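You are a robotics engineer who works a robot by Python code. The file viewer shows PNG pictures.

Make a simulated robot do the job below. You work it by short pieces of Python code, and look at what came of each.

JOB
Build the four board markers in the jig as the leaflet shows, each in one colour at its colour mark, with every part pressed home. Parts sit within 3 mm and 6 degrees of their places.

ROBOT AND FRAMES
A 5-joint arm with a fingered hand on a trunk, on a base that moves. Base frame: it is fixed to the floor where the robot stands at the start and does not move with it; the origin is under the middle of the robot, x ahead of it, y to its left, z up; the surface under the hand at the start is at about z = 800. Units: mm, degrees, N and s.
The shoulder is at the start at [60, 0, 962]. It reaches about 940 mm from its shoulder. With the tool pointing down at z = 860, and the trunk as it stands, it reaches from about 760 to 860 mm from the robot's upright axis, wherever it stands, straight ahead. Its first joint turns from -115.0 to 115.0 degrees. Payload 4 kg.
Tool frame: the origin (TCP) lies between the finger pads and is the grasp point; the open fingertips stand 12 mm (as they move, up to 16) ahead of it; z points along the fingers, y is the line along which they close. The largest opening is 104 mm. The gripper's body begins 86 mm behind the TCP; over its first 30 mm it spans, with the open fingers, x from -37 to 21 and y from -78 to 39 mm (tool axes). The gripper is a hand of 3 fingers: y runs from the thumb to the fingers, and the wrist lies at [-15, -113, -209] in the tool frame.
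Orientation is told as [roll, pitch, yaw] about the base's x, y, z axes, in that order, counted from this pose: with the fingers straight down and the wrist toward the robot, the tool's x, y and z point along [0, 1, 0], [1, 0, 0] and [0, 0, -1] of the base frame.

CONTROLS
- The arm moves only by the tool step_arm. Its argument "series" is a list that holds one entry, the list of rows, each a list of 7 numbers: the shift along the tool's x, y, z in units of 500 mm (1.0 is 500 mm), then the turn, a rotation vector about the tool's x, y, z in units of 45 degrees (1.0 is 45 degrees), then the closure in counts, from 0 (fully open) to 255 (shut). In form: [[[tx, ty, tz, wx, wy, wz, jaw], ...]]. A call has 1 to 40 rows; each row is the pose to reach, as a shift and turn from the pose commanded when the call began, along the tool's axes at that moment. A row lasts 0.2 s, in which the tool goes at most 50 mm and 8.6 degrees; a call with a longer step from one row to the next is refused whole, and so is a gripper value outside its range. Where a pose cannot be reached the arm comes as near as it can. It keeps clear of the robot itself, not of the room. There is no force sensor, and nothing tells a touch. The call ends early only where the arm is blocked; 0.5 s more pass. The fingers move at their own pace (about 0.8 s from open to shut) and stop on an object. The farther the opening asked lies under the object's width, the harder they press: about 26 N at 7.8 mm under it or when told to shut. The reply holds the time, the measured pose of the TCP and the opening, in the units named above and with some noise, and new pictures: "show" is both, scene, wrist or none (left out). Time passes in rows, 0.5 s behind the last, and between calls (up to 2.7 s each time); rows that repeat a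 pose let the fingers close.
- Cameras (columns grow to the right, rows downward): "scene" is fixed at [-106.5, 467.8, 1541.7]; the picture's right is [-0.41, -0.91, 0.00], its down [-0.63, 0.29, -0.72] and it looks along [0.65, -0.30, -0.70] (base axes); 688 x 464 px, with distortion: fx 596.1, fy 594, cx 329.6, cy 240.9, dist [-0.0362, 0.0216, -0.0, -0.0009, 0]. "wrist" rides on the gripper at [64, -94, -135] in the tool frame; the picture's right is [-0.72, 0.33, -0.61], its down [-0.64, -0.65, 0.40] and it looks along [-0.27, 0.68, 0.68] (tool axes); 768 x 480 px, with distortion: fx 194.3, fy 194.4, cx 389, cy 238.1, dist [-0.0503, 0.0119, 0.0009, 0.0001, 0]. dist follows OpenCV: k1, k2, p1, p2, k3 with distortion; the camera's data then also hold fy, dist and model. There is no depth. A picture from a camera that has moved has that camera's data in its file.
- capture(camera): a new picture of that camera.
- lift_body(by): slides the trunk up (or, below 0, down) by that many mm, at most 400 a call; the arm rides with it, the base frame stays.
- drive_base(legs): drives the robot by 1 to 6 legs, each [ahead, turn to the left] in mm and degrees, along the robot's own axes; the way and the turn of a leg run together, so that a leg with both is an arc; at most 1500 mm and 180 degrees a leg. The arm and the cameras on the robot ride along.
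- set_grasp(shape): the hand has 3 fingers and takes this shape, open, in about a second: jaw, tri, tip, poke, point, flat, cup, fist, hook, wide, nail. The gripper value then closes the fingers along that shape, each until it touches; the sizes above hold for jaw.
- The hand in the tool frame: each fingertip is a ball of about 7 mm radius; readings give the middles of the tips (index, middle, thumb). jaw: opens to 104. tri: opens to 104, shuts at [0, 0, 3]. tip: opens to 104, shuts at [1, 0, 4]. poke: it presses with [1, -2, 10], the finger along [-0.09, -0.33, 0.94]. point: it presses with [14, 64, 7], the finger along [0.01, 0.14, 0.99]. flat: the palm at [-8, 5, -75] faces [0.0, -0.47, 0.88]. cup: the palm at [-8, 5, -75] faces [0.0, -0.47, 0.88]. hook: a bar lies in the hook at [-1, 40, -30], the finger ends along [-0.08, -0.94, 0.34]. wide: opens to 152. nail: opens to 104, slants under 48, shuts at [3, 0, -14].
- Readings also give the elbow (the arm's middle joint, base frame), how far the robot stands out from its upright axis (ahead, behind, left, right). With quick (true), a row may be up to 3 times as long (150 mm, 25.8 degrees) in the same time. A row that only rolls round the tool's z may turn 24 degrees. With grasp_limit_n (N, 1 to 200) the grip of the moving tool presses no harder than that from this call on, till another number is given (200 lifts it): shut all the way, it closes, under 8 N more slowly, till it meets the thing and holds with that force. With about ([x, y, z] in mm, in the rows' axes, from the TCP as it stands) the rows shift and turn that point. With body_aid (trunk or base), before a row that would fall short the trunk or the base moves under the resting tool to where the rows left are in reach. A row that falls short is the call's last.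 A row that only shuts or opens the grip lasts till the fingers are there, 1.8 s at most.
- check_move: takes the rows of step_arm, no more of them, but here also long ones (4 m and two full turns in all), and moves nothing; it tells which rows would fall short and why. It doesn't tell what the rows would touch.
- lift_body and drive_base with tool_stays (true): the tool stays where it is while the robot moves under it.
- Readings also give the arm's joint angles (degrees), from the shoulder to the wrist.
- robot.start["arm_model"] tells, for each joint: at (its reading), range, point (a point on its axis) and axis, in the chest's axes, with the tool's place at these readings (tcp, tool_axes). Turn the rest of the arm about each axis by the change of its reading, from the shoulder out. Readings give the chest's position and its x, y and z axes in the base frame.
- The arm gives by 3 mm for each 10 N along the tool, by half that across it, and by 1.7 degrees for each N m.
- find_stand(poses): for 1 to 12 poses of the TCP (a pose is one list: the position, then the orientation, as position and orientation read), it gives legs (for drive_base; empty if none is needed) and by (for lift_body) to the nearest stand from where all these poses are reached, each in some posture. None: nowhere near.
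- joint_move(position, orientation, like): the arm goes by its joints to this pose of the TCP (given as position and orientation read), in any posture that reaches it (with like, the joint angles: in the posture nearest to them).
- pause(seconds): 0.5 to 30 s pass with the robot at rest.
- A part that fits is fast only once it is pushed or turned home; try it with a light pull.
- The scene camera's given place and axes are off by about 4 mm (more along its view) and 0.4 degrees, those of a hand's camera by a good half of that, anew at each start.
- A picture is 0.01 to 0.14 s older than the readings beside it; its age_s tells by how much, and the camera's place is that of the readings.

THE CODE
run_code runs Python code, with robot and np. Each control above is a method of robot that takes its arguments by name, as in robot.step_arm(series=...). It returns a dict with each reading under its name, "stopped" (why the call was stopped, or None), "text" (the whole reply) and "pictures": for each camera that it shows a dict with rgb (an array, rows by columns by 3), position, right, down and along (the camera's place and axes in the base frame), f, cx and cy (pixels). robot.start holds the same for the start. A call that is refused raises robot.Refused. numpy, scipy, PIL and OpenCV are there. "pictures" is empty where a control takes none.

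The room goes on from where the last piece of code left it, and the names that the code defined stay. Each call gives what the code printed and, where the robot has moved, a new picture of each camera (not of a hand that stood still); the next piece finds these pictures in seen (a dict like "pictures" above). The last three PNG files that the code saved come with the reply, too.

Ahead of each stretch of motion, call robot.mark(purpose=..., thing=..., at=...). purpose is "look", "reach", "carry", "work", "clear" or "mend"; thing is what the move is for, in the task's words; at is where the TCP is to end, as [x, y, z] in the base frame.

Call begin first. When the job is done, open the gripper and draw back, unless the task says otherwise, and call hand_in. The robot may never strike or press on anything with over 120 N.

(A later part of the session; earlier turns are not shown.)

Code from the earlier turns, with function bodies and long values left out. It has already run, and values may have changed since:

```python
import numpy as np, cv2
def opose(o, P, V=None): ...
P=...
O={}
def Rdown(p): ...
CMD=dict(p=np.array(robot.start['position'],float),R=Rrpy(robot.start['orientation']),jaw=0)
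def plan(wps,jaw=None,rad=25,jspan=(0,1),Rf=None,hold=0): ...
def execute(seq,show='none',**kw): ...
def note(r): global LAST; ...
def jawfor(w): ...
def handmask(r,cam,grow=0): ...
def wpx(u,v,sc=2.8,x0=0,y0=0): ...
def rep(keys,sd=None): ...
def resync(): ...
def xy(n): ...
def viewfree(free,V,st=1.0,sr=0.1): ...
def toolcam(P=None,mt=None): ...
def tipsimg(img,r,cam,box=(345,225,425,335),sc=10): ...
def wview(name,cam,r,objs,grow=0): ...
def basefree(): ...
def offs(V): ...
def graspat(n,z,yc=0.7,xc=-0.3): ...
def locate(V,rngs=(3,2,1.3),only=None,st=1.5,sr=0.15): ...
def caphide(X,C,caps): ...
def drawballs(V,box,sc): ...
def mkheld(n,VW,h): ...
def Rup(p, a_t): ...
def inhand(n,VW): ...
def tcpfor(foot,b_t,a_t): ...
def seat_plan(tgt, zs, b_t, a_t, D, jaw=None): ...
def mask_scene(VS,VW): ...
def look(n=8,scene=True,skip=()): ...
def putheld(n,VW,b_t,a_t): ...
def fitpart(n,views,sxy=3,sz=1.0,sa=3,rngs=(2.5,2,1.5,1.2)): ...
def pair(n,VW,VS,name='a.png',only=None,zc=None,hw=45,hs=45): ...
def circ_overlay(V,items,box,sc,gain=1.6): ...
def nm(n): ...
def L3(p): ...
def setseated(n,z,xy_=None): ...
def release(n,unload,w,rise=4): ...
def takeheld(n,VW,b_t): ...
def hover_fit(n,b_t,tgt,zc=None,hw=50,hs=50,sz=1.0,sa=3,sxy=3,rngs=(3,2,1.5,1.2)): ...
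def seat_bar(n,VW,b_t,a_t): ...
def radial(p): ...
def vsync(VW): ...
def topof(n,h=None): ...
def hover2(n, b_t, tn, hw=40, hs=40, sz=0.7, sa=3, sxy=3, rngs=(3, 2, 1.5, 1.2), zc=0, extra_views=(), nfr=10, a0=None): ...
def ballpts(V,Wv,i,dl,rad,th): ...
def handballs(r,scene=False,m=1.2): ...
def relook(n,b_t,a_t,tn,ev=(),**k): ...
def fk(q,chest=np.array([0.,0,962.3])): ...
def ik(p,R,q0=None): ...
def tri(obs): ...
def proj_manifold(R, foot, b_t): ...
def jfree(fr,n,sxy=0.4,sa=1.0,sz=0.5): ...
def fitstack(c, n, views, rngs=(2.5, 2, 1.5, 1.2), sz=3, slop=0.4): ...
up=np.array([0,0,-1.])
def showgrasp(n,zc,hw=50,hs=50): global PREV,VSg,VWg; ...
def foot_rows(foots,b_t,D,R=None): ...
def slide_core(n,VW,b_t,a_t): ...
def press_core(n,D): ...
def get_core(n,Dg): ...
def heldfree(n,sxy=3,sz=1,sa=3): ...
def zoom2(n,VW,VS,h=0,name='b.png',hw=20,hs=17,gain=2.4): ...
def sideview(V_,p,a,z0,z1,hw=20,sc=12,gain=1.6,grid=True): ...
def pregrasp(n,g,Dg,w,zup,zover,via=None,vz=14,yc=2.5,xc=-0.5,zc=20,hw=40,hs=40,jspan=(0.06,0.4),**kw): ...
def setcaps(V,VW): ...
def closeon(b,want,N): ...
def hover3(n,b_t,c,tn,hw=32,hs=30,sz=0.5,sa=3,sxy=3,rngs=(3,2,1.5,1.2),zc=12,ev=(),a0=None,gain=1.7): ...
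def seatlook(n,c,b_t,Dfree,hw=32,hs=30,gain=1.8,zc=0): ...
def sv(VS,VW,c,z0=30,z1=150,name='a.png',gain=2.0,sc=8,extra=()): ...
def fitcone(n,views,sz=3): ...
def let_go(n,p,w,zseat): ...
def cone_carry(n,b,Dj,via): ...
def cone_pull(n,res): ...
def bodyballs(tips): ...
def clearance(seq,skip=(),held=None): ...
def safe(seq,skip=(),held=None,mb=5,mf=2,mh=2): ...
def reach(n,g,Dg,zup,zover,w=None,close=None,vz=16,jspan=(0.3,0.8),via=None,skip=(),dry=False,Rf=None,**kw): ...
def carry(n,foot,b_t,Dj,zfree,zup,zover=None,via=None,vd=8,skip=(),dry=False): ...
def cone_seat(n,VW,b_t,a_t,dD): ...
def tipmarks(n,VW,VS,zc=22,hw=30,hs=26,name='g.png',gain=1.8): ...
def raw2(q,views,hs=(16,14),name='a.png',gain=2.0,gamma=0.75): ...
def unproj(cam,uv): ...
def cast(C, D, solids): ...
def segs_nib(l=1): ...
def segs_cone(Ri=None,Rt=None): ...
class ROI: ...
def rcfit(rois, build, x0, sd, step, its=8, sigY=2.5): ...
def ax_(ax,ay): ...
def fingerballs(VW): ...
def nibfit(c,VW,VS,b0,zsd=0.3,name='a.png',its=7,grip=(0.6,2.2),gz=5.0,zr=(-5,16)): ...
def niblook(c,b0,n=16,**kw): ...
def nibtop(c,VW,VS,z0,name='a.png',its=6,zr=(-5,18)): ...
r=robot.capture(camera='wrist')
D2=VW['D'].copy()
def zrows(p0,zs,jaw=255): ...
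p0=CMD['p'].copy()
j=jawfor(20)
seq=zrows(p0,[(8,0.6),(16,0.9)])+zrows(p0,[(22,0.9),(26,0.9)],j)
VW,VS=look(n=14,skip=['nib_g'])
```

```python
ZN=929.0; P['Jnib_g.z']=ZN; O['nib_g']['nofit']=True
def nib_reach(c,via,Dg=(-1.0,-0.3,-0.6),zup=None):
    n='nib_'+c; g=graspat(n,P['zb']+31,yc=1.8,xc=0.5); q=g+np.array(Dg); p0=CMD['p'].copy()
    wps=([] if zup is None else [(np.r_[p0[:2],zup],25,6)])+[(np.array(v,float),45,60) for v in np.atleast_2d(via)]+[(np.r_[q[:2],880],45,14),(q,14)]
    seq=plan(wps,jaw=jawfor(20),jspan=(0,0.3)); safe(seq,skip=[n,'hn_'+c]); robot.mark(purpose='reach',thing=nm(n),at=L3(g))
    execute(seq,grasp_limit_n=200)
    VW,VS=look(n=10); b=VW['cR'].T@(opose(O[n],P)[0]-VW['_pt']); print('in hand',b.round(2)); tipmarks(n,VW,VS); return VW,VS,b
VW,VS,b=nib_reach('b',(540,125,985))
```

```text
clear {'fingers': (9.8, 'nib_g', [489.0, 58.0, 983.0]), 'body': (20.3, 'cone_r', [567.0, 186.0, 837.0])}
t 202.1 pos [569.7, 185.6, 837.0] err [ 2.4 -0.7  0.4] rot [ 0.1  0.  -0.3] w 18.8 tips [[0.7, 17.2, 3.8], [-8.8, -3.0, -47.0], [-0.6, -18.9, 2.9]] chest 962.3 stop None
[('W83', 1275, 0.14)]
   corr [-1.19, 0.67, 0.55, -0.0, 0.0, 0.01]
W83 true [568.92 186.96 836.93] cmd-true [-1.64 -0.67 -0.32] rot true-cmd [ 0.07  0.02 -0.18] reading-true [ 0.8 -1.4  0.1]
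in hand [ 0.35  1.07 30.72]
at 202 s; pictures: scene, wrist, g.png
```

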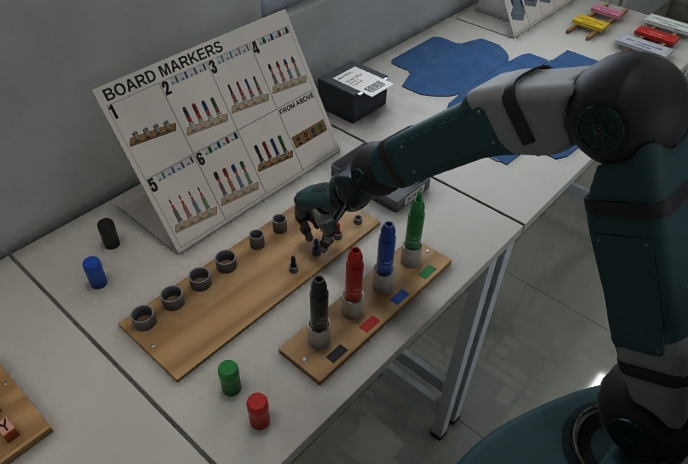

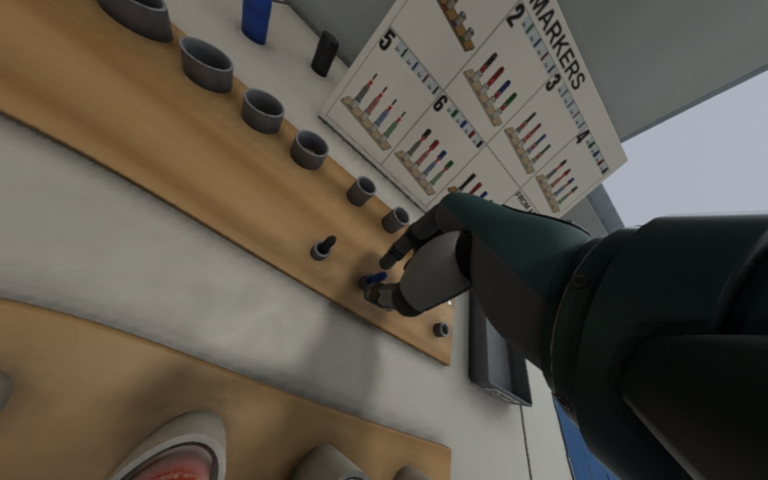

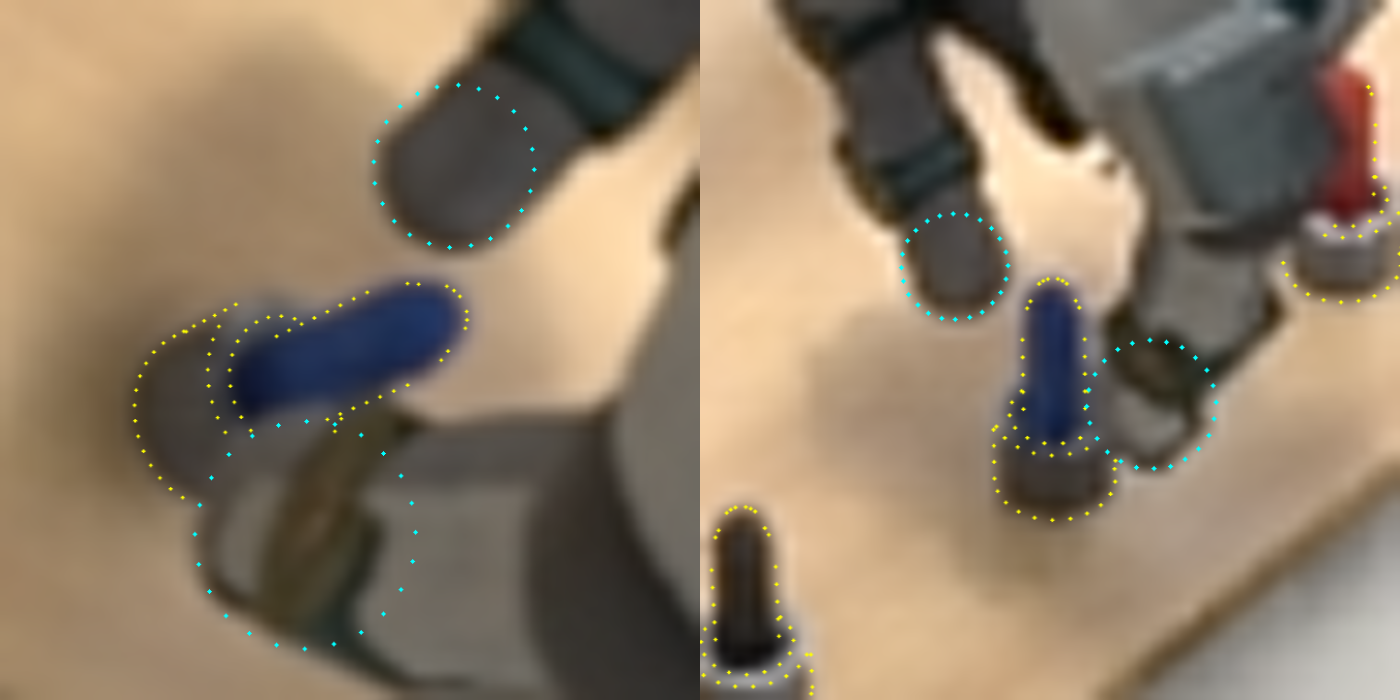

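```python
def nib_carry(c,b,VW,VS,Dj=(-0.5,0.4,-0.3),via=None,zup=978):
    n='nib_'+c; fitcone('cone_'+c,[VS],sz=0.2)
    r=closeon(b,b,4); assert 3.5<r['width']<9
    b_t=np.array([b[0]-0.3,0.7,b[2]]); t=topof('cone_'+c); t[:2]=(t[:2]+xy('cup_'+c))/2
    carry(n,t+[0,0,3.2],b_t,np.array(Dj),14,zup,995,vd=6,via=via); assert 3.5<LAST['width']<9
    O[n].update(id='H'+n,z0=['H'+n+'.z'],held=True,grp='held'); O[n]['gone']=True
    VW,VS=look(n=18); O[n].pop('gone'); putheld(n,VW,b_t,up); VW['near']='jig'+c
    fitcone('cone_'+c,[VW,VS],sz=0.2)
    return VW,VS,nibfit(c,VW,VS,b_t,its=6)
VW,VS,out=nib_carry('b',b,VW,VS)
```

```text
[('S83', 84, 0.14)]
Jbar_b.x=454.92(0.37) Jbar_b.y=119.15(0.33) Jbar_b.ax=-0.15(0.26) Jbar_b.ay=0.02(0.23) Jbar_b.z=810.15(0.10) Jcone_b.x=454.68(0.43) Jcone_b.y=119.22(0.33) Jcone_b.z=905.69(0.20) Jcone_b.ax=-0.14(0.53) Jcone_b.ay=0.01(0.49)
foot above barrel foot 95.55 top [454.58 119.23 947.83]
t 203.4 pos [569.6, 185.4, 837.4] err [ 2.3 -0.9  0.8] rot [ 0.1  0.  -0.3] w 3.7 tips [[2.0, 7.9, 3.3], [-9.2, -3.4, -50.8], [-0.2, -12.4, 2.8]] chest 962.3 stop None
clear {'fingers': (21.2, 'cone_b', [454.0, 119.0, 981.0]), 'body': (20.3, 'cone_r', [567.0, 186.0, 837.0]), 'held': (2.9, 'cone_b', [454.0, 119.0, 981.0])}
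t 205.9 pos [456.6, 119.0, 981.0] err [ 3.  -0.4 -0.5] rot [-0.1 -0.  -0.1] w 2.2 tips [[0.4, 8.0, 5.0], [-9.2, -2.6, -56.1], [1.8, -11.0, 3.1]] chest 962.3 stop None
Traceback (most recent call last):
  File "code104", line 10, in <module>
    VW,VS,out=nib_carry('b',b,VW,VS)
              ~~~~~~~~~^^^^^^^^^^^^^
  File "code104", line 5, in nib_carry
    carry(n,t+[0,0,3.2],b_t,np.array(Dj),14,zup,995,vd=6,via=via); assert 3.5<LAST['width']<9
                                                                          ^^^^^^^^^^^^^^^^^^^
AssertionError
at 206 s; pictures: scene, wrist
```

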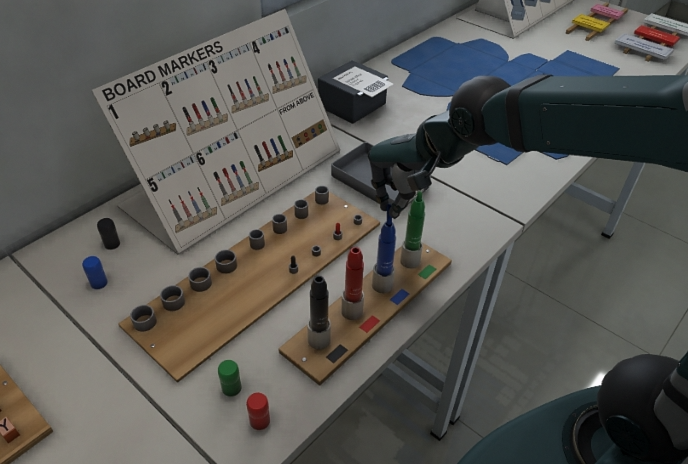

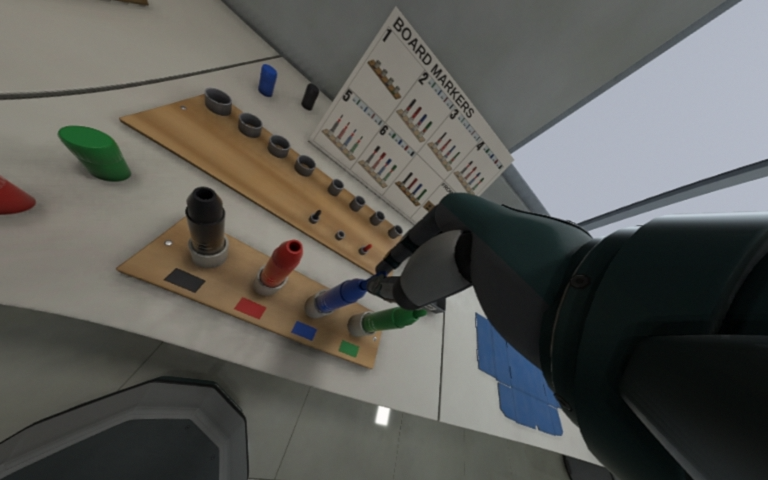

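```python
def nib_hover(c,b_t):
    n='nib_'+c; O[n].update(id='H'+n,z0=['H'+n+'.z'],held=True,grp='held'); O[n]['gone']=True
    VW,VS=look(n=18); O[n].pop('gone'); putheld(n,VW,b_t,up); VW['near']='jig'+c
    fitcone('cone_'+c,[VW,VS],sz=0.2); raw2(topof('cone_'+c)+[0,0,14],[VW,VS],hs=(22,18),name='b.png')
    return VW,VS,nibfit(c,VW,VS,b_t,its=6)
b_t=np.array([b[0]-0.3,0.7,b[2]]); VW,VS,out=nib_hover('b',b_t)
```

```text
[('W84', 1677, 0.2)]
   corr [-1.91, -0.13, 0.56, -0.03, 0.1, 0.11]
W84 true [455.28 119.11 980.88] cmd-true [-1.66  0.3   0.57] rot true-cmd [-0.08 -0.01  0.04] reading-true [ 1.3 -0.1  0.1]
[('W84', 82, 0.13), ('S84', 79, 0.12)]
Jbar_b.x=454.94(0.36) Jbar_b.y=119.04(0.29) Jbar_b.ax=-0.05(0.23) Jbar_b.ay=-0.01(0.20) Jbar_b.z=810.15(0.10) Jcone_b.x=454.92(0.36) Jcone_b.y=119.08(0.22) Jcone_b.z=905.68(0.19) Jcone_b.ax=-0.16(0.49) Jcone_b.ay=0.01(0.39)
foot above barrel foot 95.53 top [454.81 119.09 947.82]
[371 282]
[389 216]
rms [[2.5, 0.5, 1.9], [2.9, 0.3, 1.1]] psf/shift [ 0.8   0.13 -0.   -0.03  0.54  0.55 -0.18 -0.17]
foot-hole [-0.39 -0.23] +- [0.3  0.16] gap 2.18 hole [454.81 119.27] Ri,Rt [5.11 6.88] in hand [ 0.15 -0.85 30.88] tilt [-0.2  6. ] grip pt [0.08 1.89 5.  ]
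at 206 s; pictures: b.png, a.png
```

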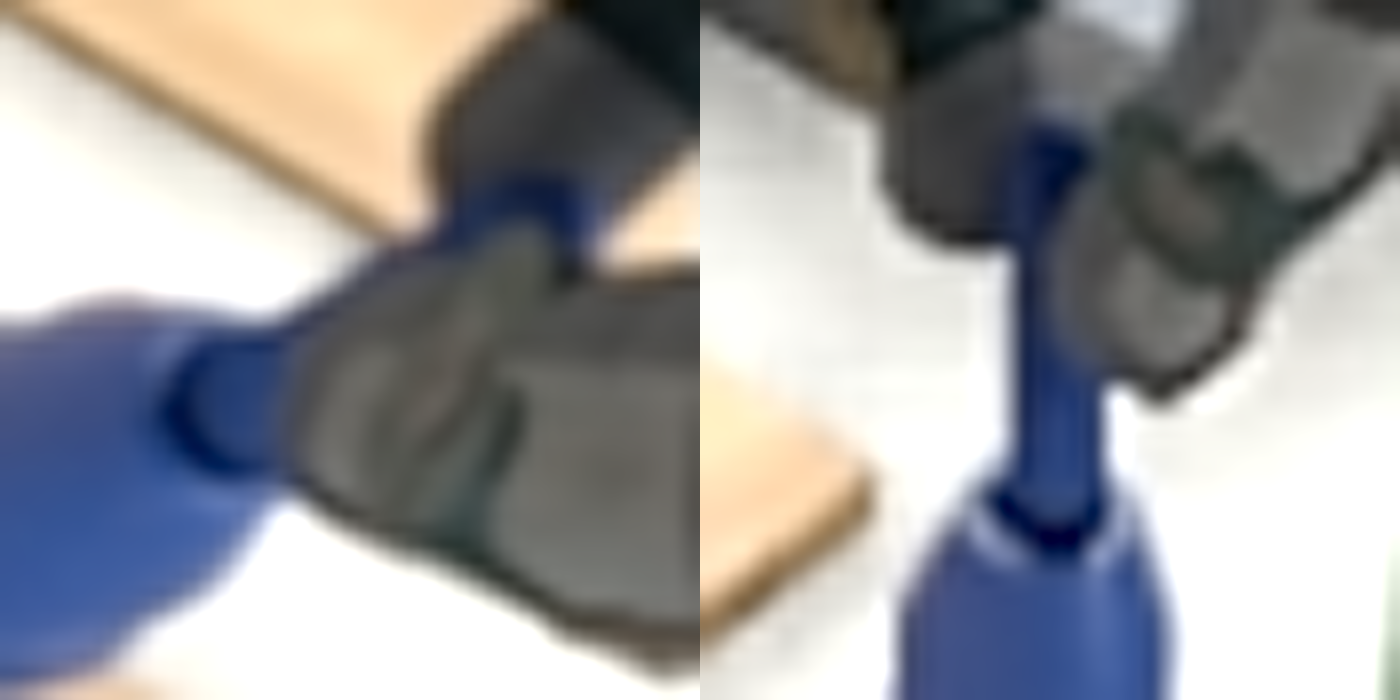

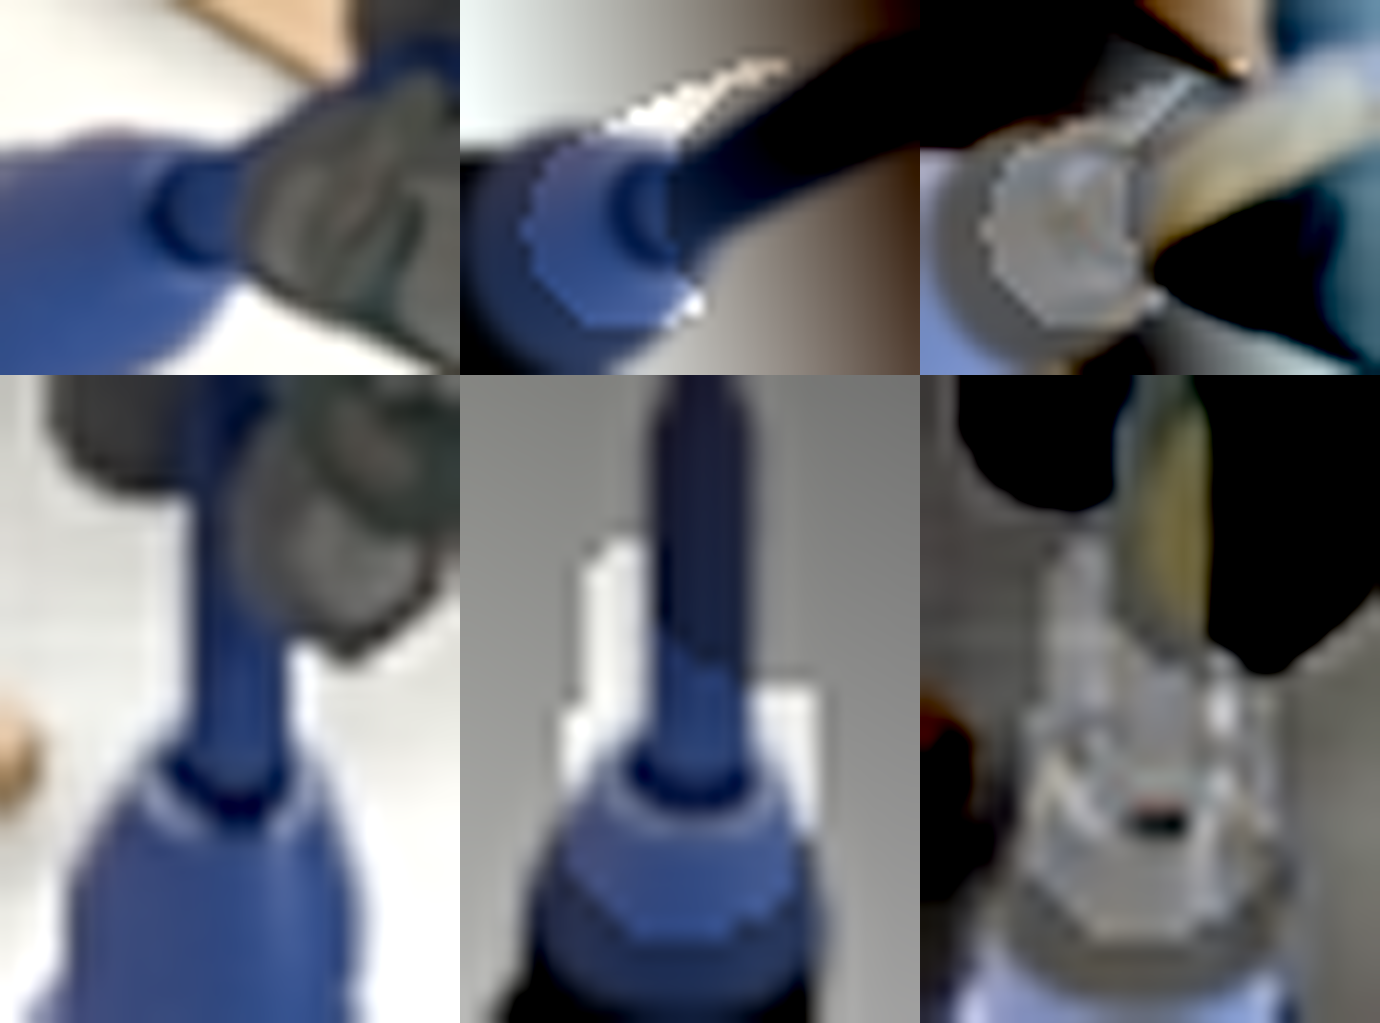

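```python
b_n,a_n,hole=out
D=VW['D']+np.array([0.3,-0.1,-0.2])
execute(foot_rows([hole+[0,0,0.9]],b_n,D))
VW,VS,out=niblook('b',b_n,its=5)
```

```text
t 206.4 pos [455.8, 118.8, 980.3] err [ 1.5 -0.7  0.3] rot [-0.1 -0.  -0.1] w 2.2 tips [[0.4, 8.0, 5.0], [-9.2, -2.6, -56.1], [1.8, -11.0, 3.1]] chest 962.3 stop None
[('W85', 1680, 0.19)]
   corr [-1.12, 0.26, -0.7, 0.05, 0.05, 0.05]
W85 true [455.4  119.11 979.99] cmd-true [-1.09  0.43 -0.02] rot true-cmd [-0.1  -0.02  0.05] reading-true [ 0.4 -0.3  0.3]
rms [[2.5, 0.5, 1.7], [2.8, 0.3, 1.1]] psf/shift [ 0.75  0.09 -0.11 -0.12  0.54  0.48 -0.12 -0.15]
foot-hole [-0.44 -0.18] +- [0.3  0.22] gap 1.21 hole [454.63 119.36] Ri,Rt [5.07 6.81] in hand [ 0.37 -1.15 30.96] tilt [-1.   7.3] grip pt [-0.1   2.19  5.  ]
at 206 s; pictures: scene, wrist, a.png
```

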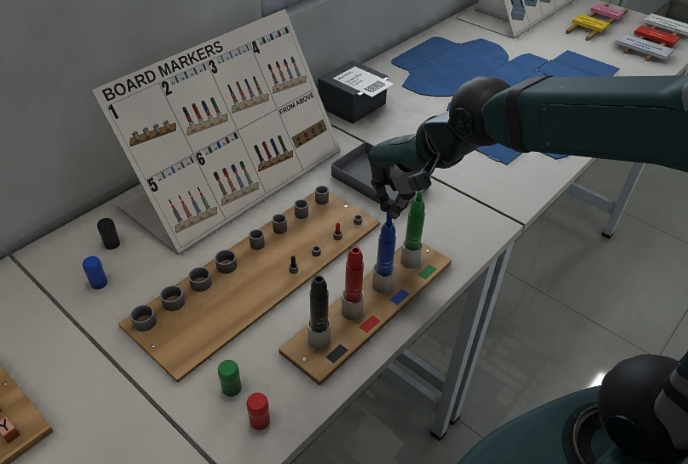

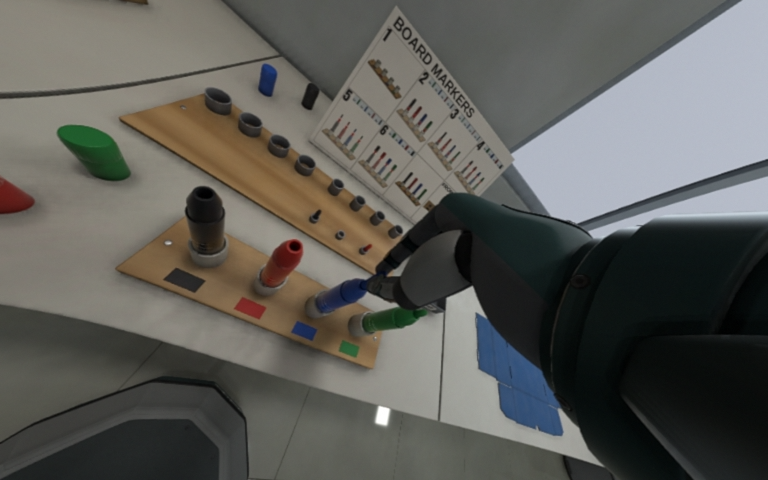

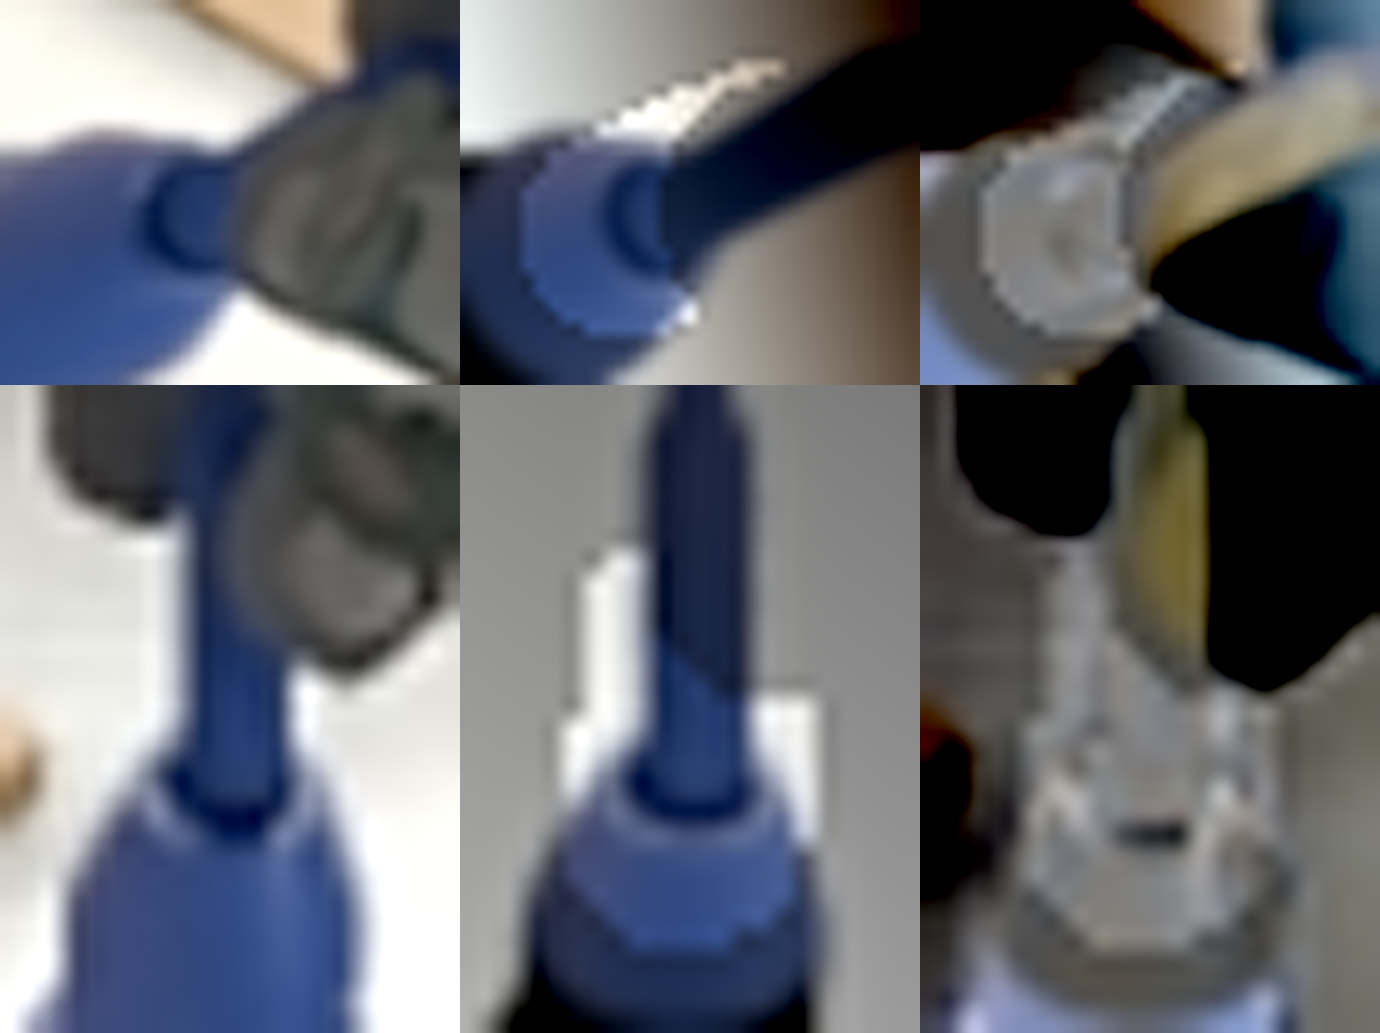

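```python
b_n,a_n,hole=out; D0=VW['D'].copy(); p0=CMD['p'].copy()+[0,0.1,0]
robot.mark(purpose='work',thing=nm('nib_b'),at=L3(p0+[0,0,-15]))
execute(zrows(p0,[(-1.5,0.45),(-4,0.3),(-7.5,-0.2),(-11.5,-0.8),(-15.5,-1.4)]))
O['nib_b']['gone']=True; VW,VS=look(n=10); O['nib_b'].pop('gone'); print('deflection',(D0-VW['D']).round(2),'foot by hand',VW['_pt'][2]-b_n[2]); putheld('nib_b',VW,b_n,up)
raw2(topof('cone_b')+[0,0,10],[VW,VS],hs=(22,18))
```

```text
t 207.9 pos [453.1, 118.6, 965.1] err [ 0.1 -0.6  0.6] rot [-0.1 -0.  -0.1] w 2.3 tips [[1.0, 7.0, 5.5], [-9.2, -2.6, -56.1], [1.2, -12.0, 3.9]] chest 962.3 stop None
[('W86', 1689, 0.2)]
   corr [-0.03, 0.04, -0.48, 0.01, 0.03, 0.14]
W86 true [453.79 118.3  965.48] cmd-true [-0.82  0.94 -1.01] rot true-cmd [-0.13 -0.02  0.03] reading-true [-0.7  0.3 -0.4]
deflection [-0.27 -0.51  0.99] foot by hand 934.5169486046649
[378 277]
[389 218]
at 208 s; pictures: scene, wrist, a.png
```

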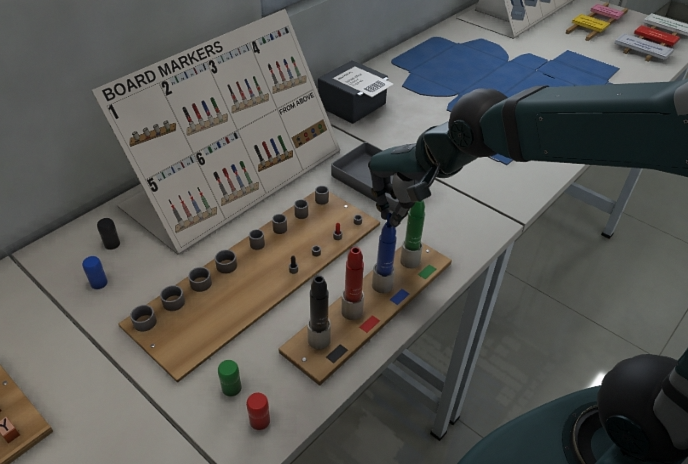

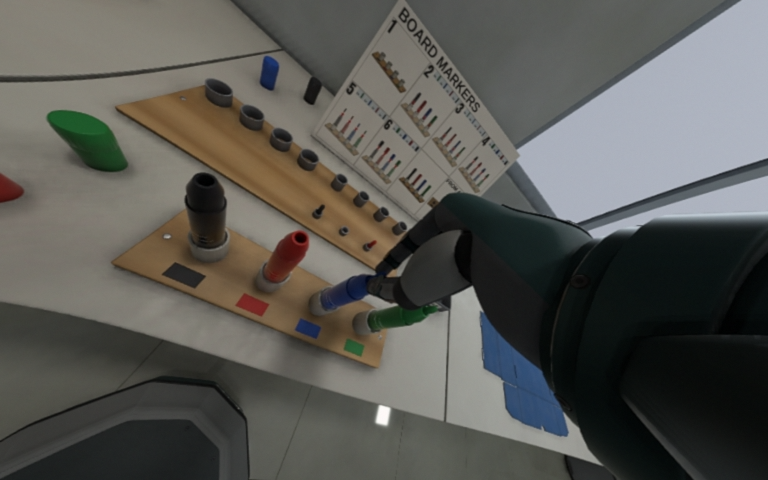

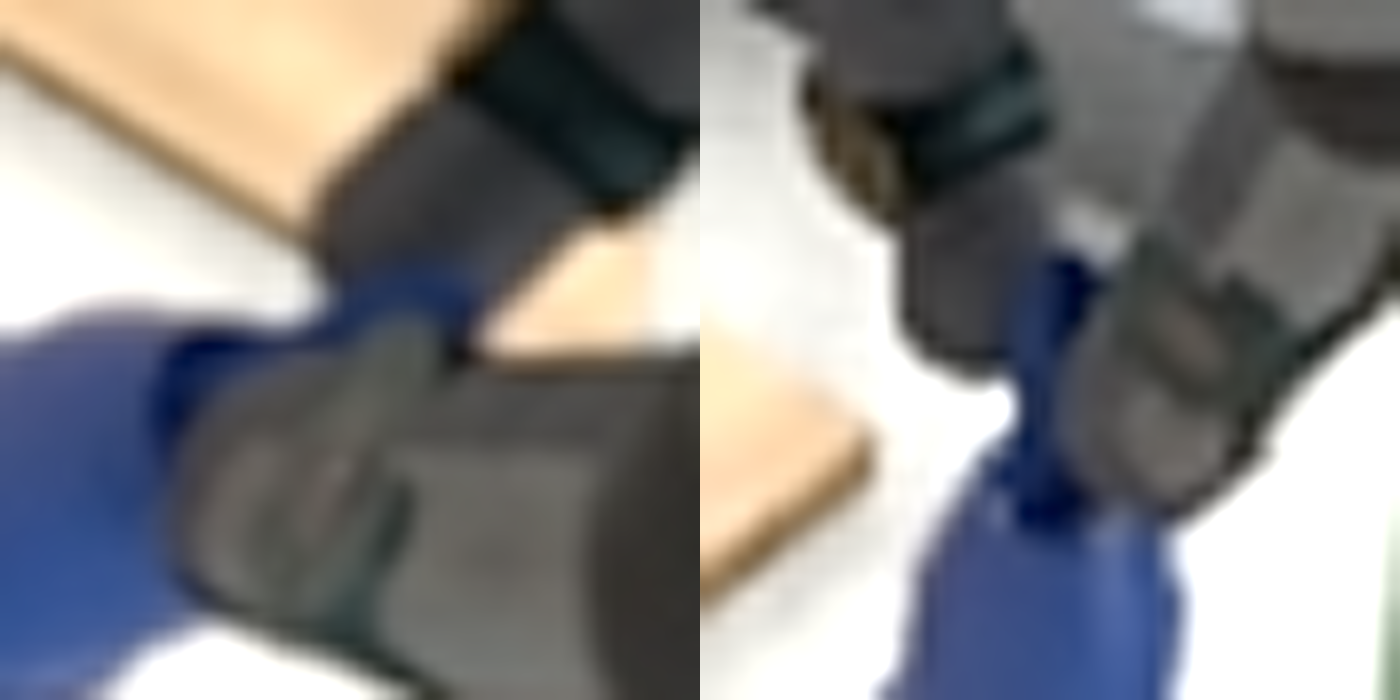

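```python
p0=CMD['p'].copy(); j=jawfor(20); R=CMD['R']
execute([(p0,R,j)]+zrows(p0,[(7,0),(17,0)],j))
setseated('nib_b',930.); P['Jnib_b.x'],P['Jnib_b.y']=topof('cone_b')[:2]; O['nib_b']['nofit']=True
VW,VS=look(n=16); x=nibtop('b',VW,VS,932,zr=(-5,20)); BEF=(VW,VS)
```

```text
t 209.6 pos [453.9, 119.5, 981.4] err [ 0.9  0.3 -0.1] rot [-0.   0.1  0. ] w 20.3 tips [[-0.1, 17.5, 3.9], [-9.5, -3.5, -47.6], [0.8, -17.9, 3.4]] chest 962.3 stop None
[('W87', 1639, 0.2)]
   corr [-1.58, -0.16, 0.62, 0.03, -0.02, 0.02]
W87 true [453.78 119.3  981.77] cmd-true [-0.81 -0.06 -0.3 ] rot true-cmd [-0.02 -0.05  0.06] reading-true [ 0.1  0.2 -0.4]
rms [[3.7, 0.9, 2.7], [3.5, 0.2, 1.0]] psf/shift [ 0.61  0.05 -0.33 -0.21  0.54  0.34  0.07  0.08]
nib foot z 930.76 +-0.19 sticks out 17.62 tilt [0.6 0.2] hole [454.95 119.47]
at 210 s; pictures: scene, wrist, a.png
```

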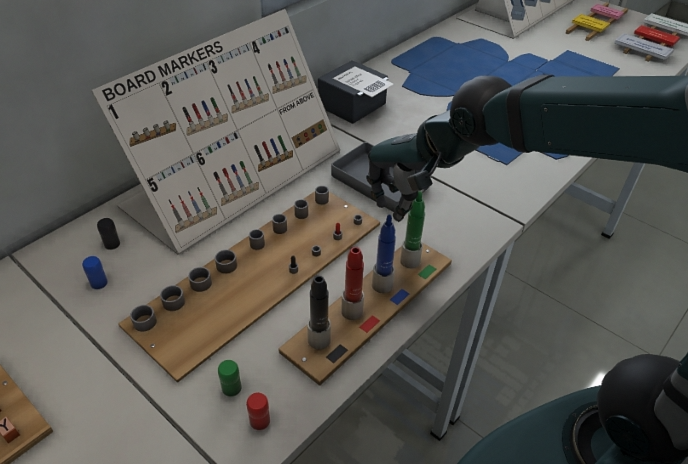

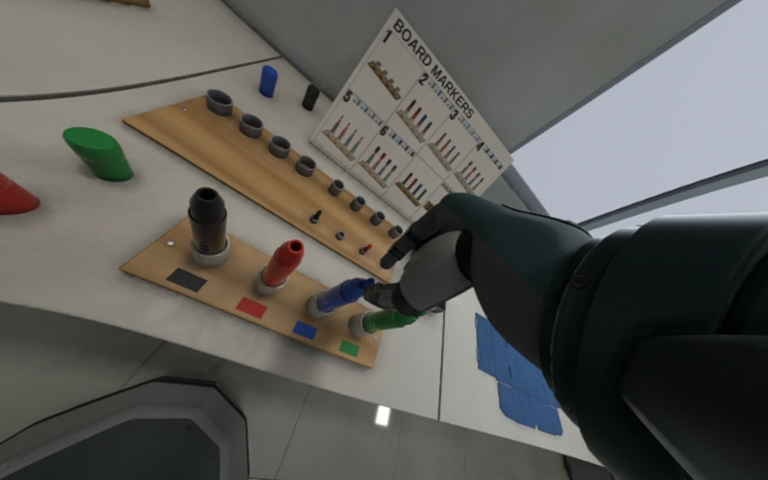

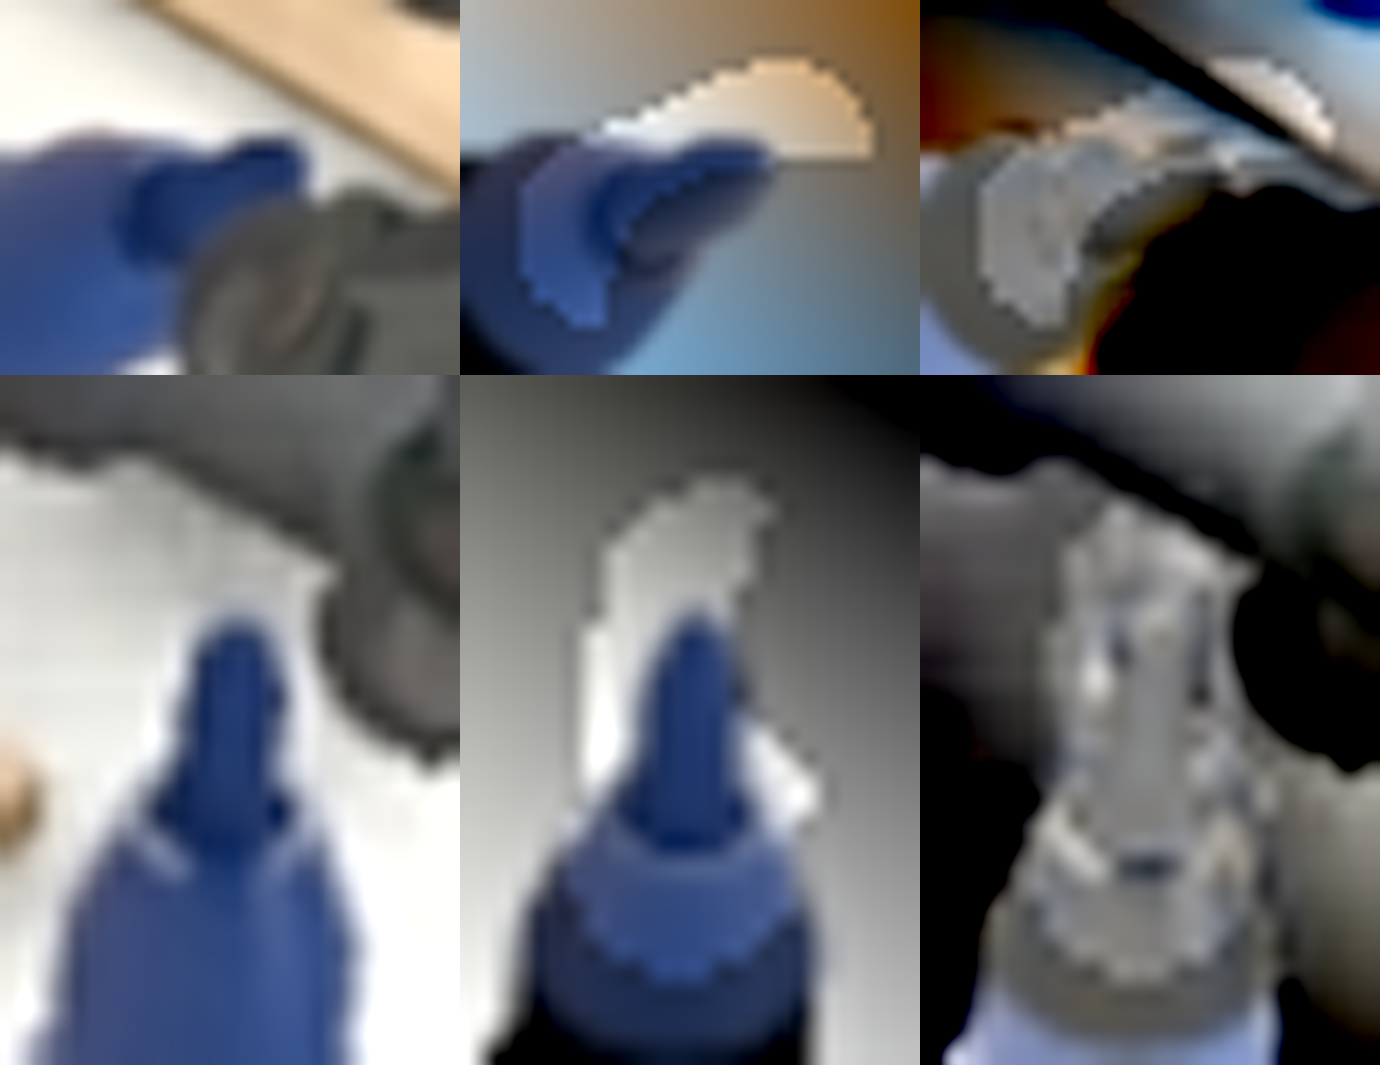

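```python
def nib_press(c,hole_xy,D,depth=8.5,j=251):
    tip=np.r_[hole_xy,ZN+P['nib.H']+P['nib.Rt']]; q=tcpfor(tip,np.array([0.6,1.8,8.2]),up)+D; h=CMD['p'][2]-q[2]
    robot.mark(purpose='work',thing=nm('nib_'+c),at=L3(q))
    execute(zrows(q,[(max(h-1.5,7.5),0),(6,0),(2.5,0),(-1.5,-0.2),(-5,-0.8),(-depth,-1.3)],j),grasp_limit_n=200)
    VW,VS=look(n=8); print('deflection',(D-VW['D']).round(2),'tcp above home tip %.1f'%(VW['_pt'][2]-tip[2])); tipmarks('nib_'+c,VW,VS,zc=32); return VW,VS
VW,VS=nib_press('b',x[3:5],np.array([-0.8,0.1,-0.9]))
```

```text
t 211.3 pos [452.2, 118.6, 971.7] err [0.9 0.4 9.2] rot [ 0.1 -0.6  0. ] w 0.2 tips [[1.0, 4.3, 3.9], [-9.3, -4.1, -49.6], [-1.6, -6.1, 2.8]] chest 963.1 stop None
[('W88', 1700, 0.21)]
   corr [-0.02, -1.07, 0.99, 0.08, 0.06, 0.05]
W88 true [452.61 118.35 971.15] cmd-true [-1.29 -0.2  -8.67] rot true-cmd [ 0.08 -0.58  0.09] reading-true [-0.4  0.2  0.5]
deflection [0.49 0.3  7.77] tcp above home tip 7.5
at 211 s; pictures: scene, wrist, g.png
```

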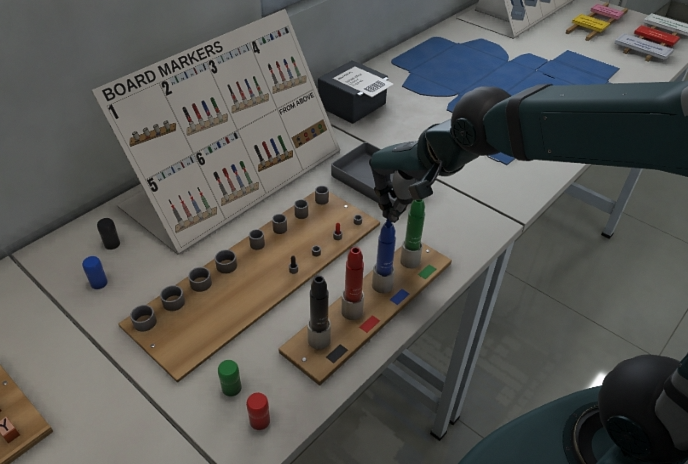

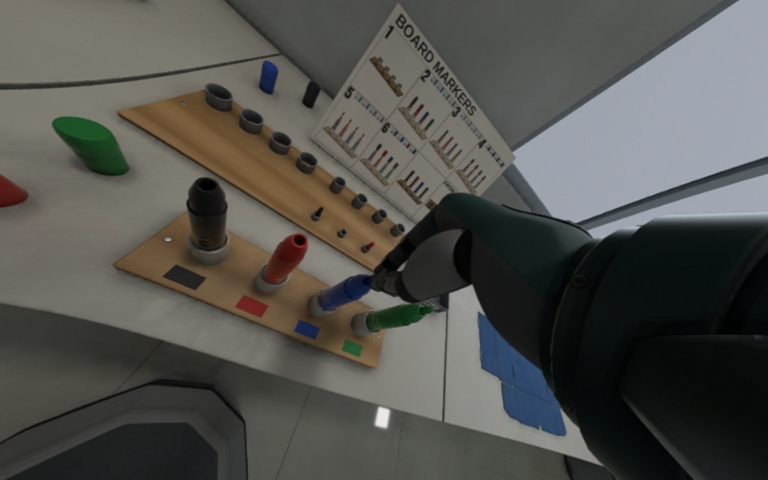

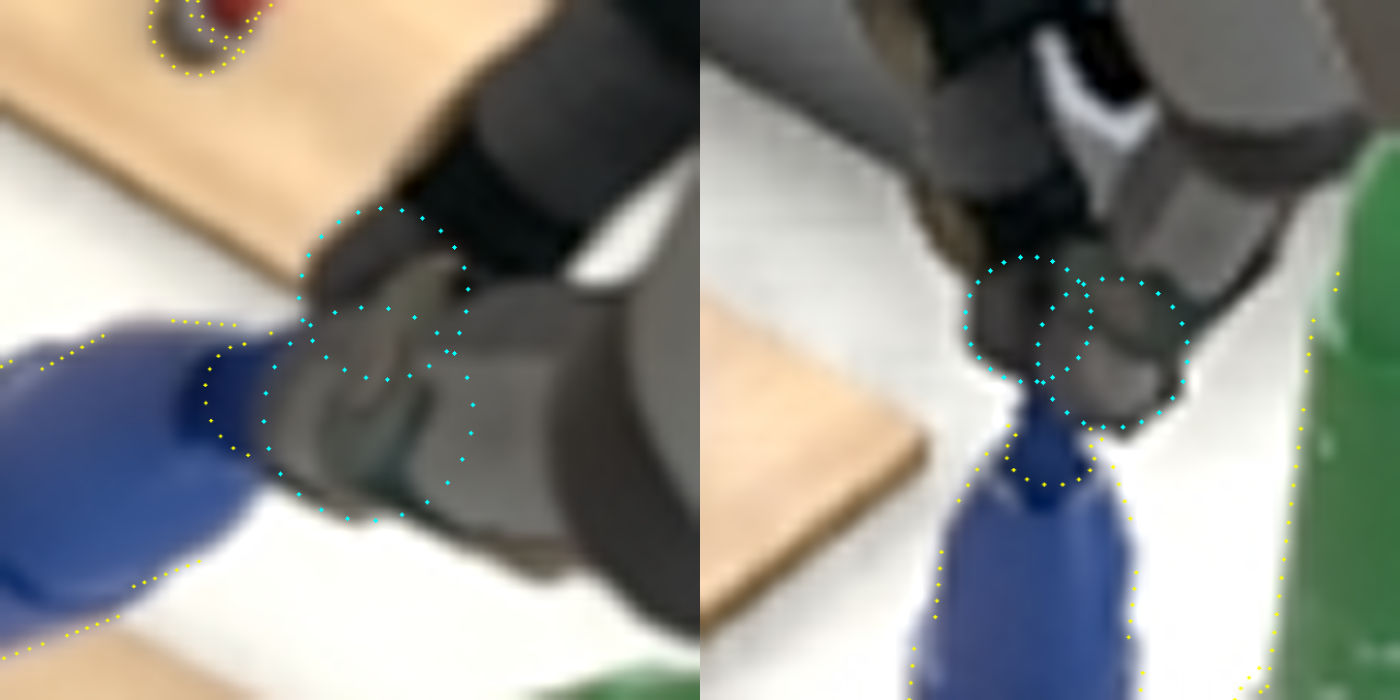

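```python
def nib_off(c):
    p0=CMD['p'].copy(); j=jawfor(20); robot.mark(purpose='clear',thing=nm('nib_'+c),at=L3(p0+[0,0,22]))
    execute(zrows(p0,[(6,0.9),(12,1.3)],CMD['jaw'])+zrows(p0,[(18,1.3),(22,1.3)],j))
    VW,VS=look(n=16); fitcone('cone_'+c,[VW,VS],sz=0.2); x=nibtop(c,VW,VS,929.5,zr=(-5,20)); P['Jnib_%s.z'%c]=x[0]; return VW,VS,x
VW,VS,x=nib_off('b')
raw2(topof('cone_b')+[0,0,8],[BEF[1],VS],hs=(14,14),name='b.png',gain=1.5)
```

```text
t 212.5 pos [453.7, 119.4, 985.7] err [1.1 0.9 1.2] rot [0.  0.  0.1] w 19.5 tips [[0.7, 17.3, 4.3], [-8.5, -4.4, -47.3], [-0.2, -17.0, 2.9]] chest 961.9 stop None
[('W89', 1636, 0.19)]
   corr [-0.96, 0.63, 0.93, 0.14, 0.05, 0.05]
W89 true [452.85 118.79 985.61] cmd-true [-0.29 -0.26 -1.13] rot true-cmd [-0.06 -0.06  0.14] reading-true [0.8 0.6 0.1]
[('W89', 69, 0.16), ('S89', 74, 0.13)]
Jbar_b.x=454.95(0.36) Jbar_b.y=118.99(0.30) Jbar_b.ax=0.22(0.24) Jbar_b.ay=-0.06(0.21) Jbar_b.z=810.15(0.10) Jcone_b.x=455.40(0.39) Jcone_b.y=118.96(0.24) Jcone_b.z=905.67(0.20) Jcone_b.ax=0.05(0.51) Jcone_b.ay=-0.10(0.41)
foot above barrel foot 95.52 top [455.44 118.89 947.81]
rms [[3.4, 0.9, 2.7], [3.6, 0.2, 1.0]] psf/shift [ 0.83  0.43 -0.55  0.2   0.52  0.06  0.22  0.37]
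nib foot z 929.24 +-0.24 sticks out 16.12 tilt [-0.8  0.7] hole [455.12 118.81]
[389 219]
[389 219]
at 212 s; pictures: scene, wrist, a.png, b.png
```

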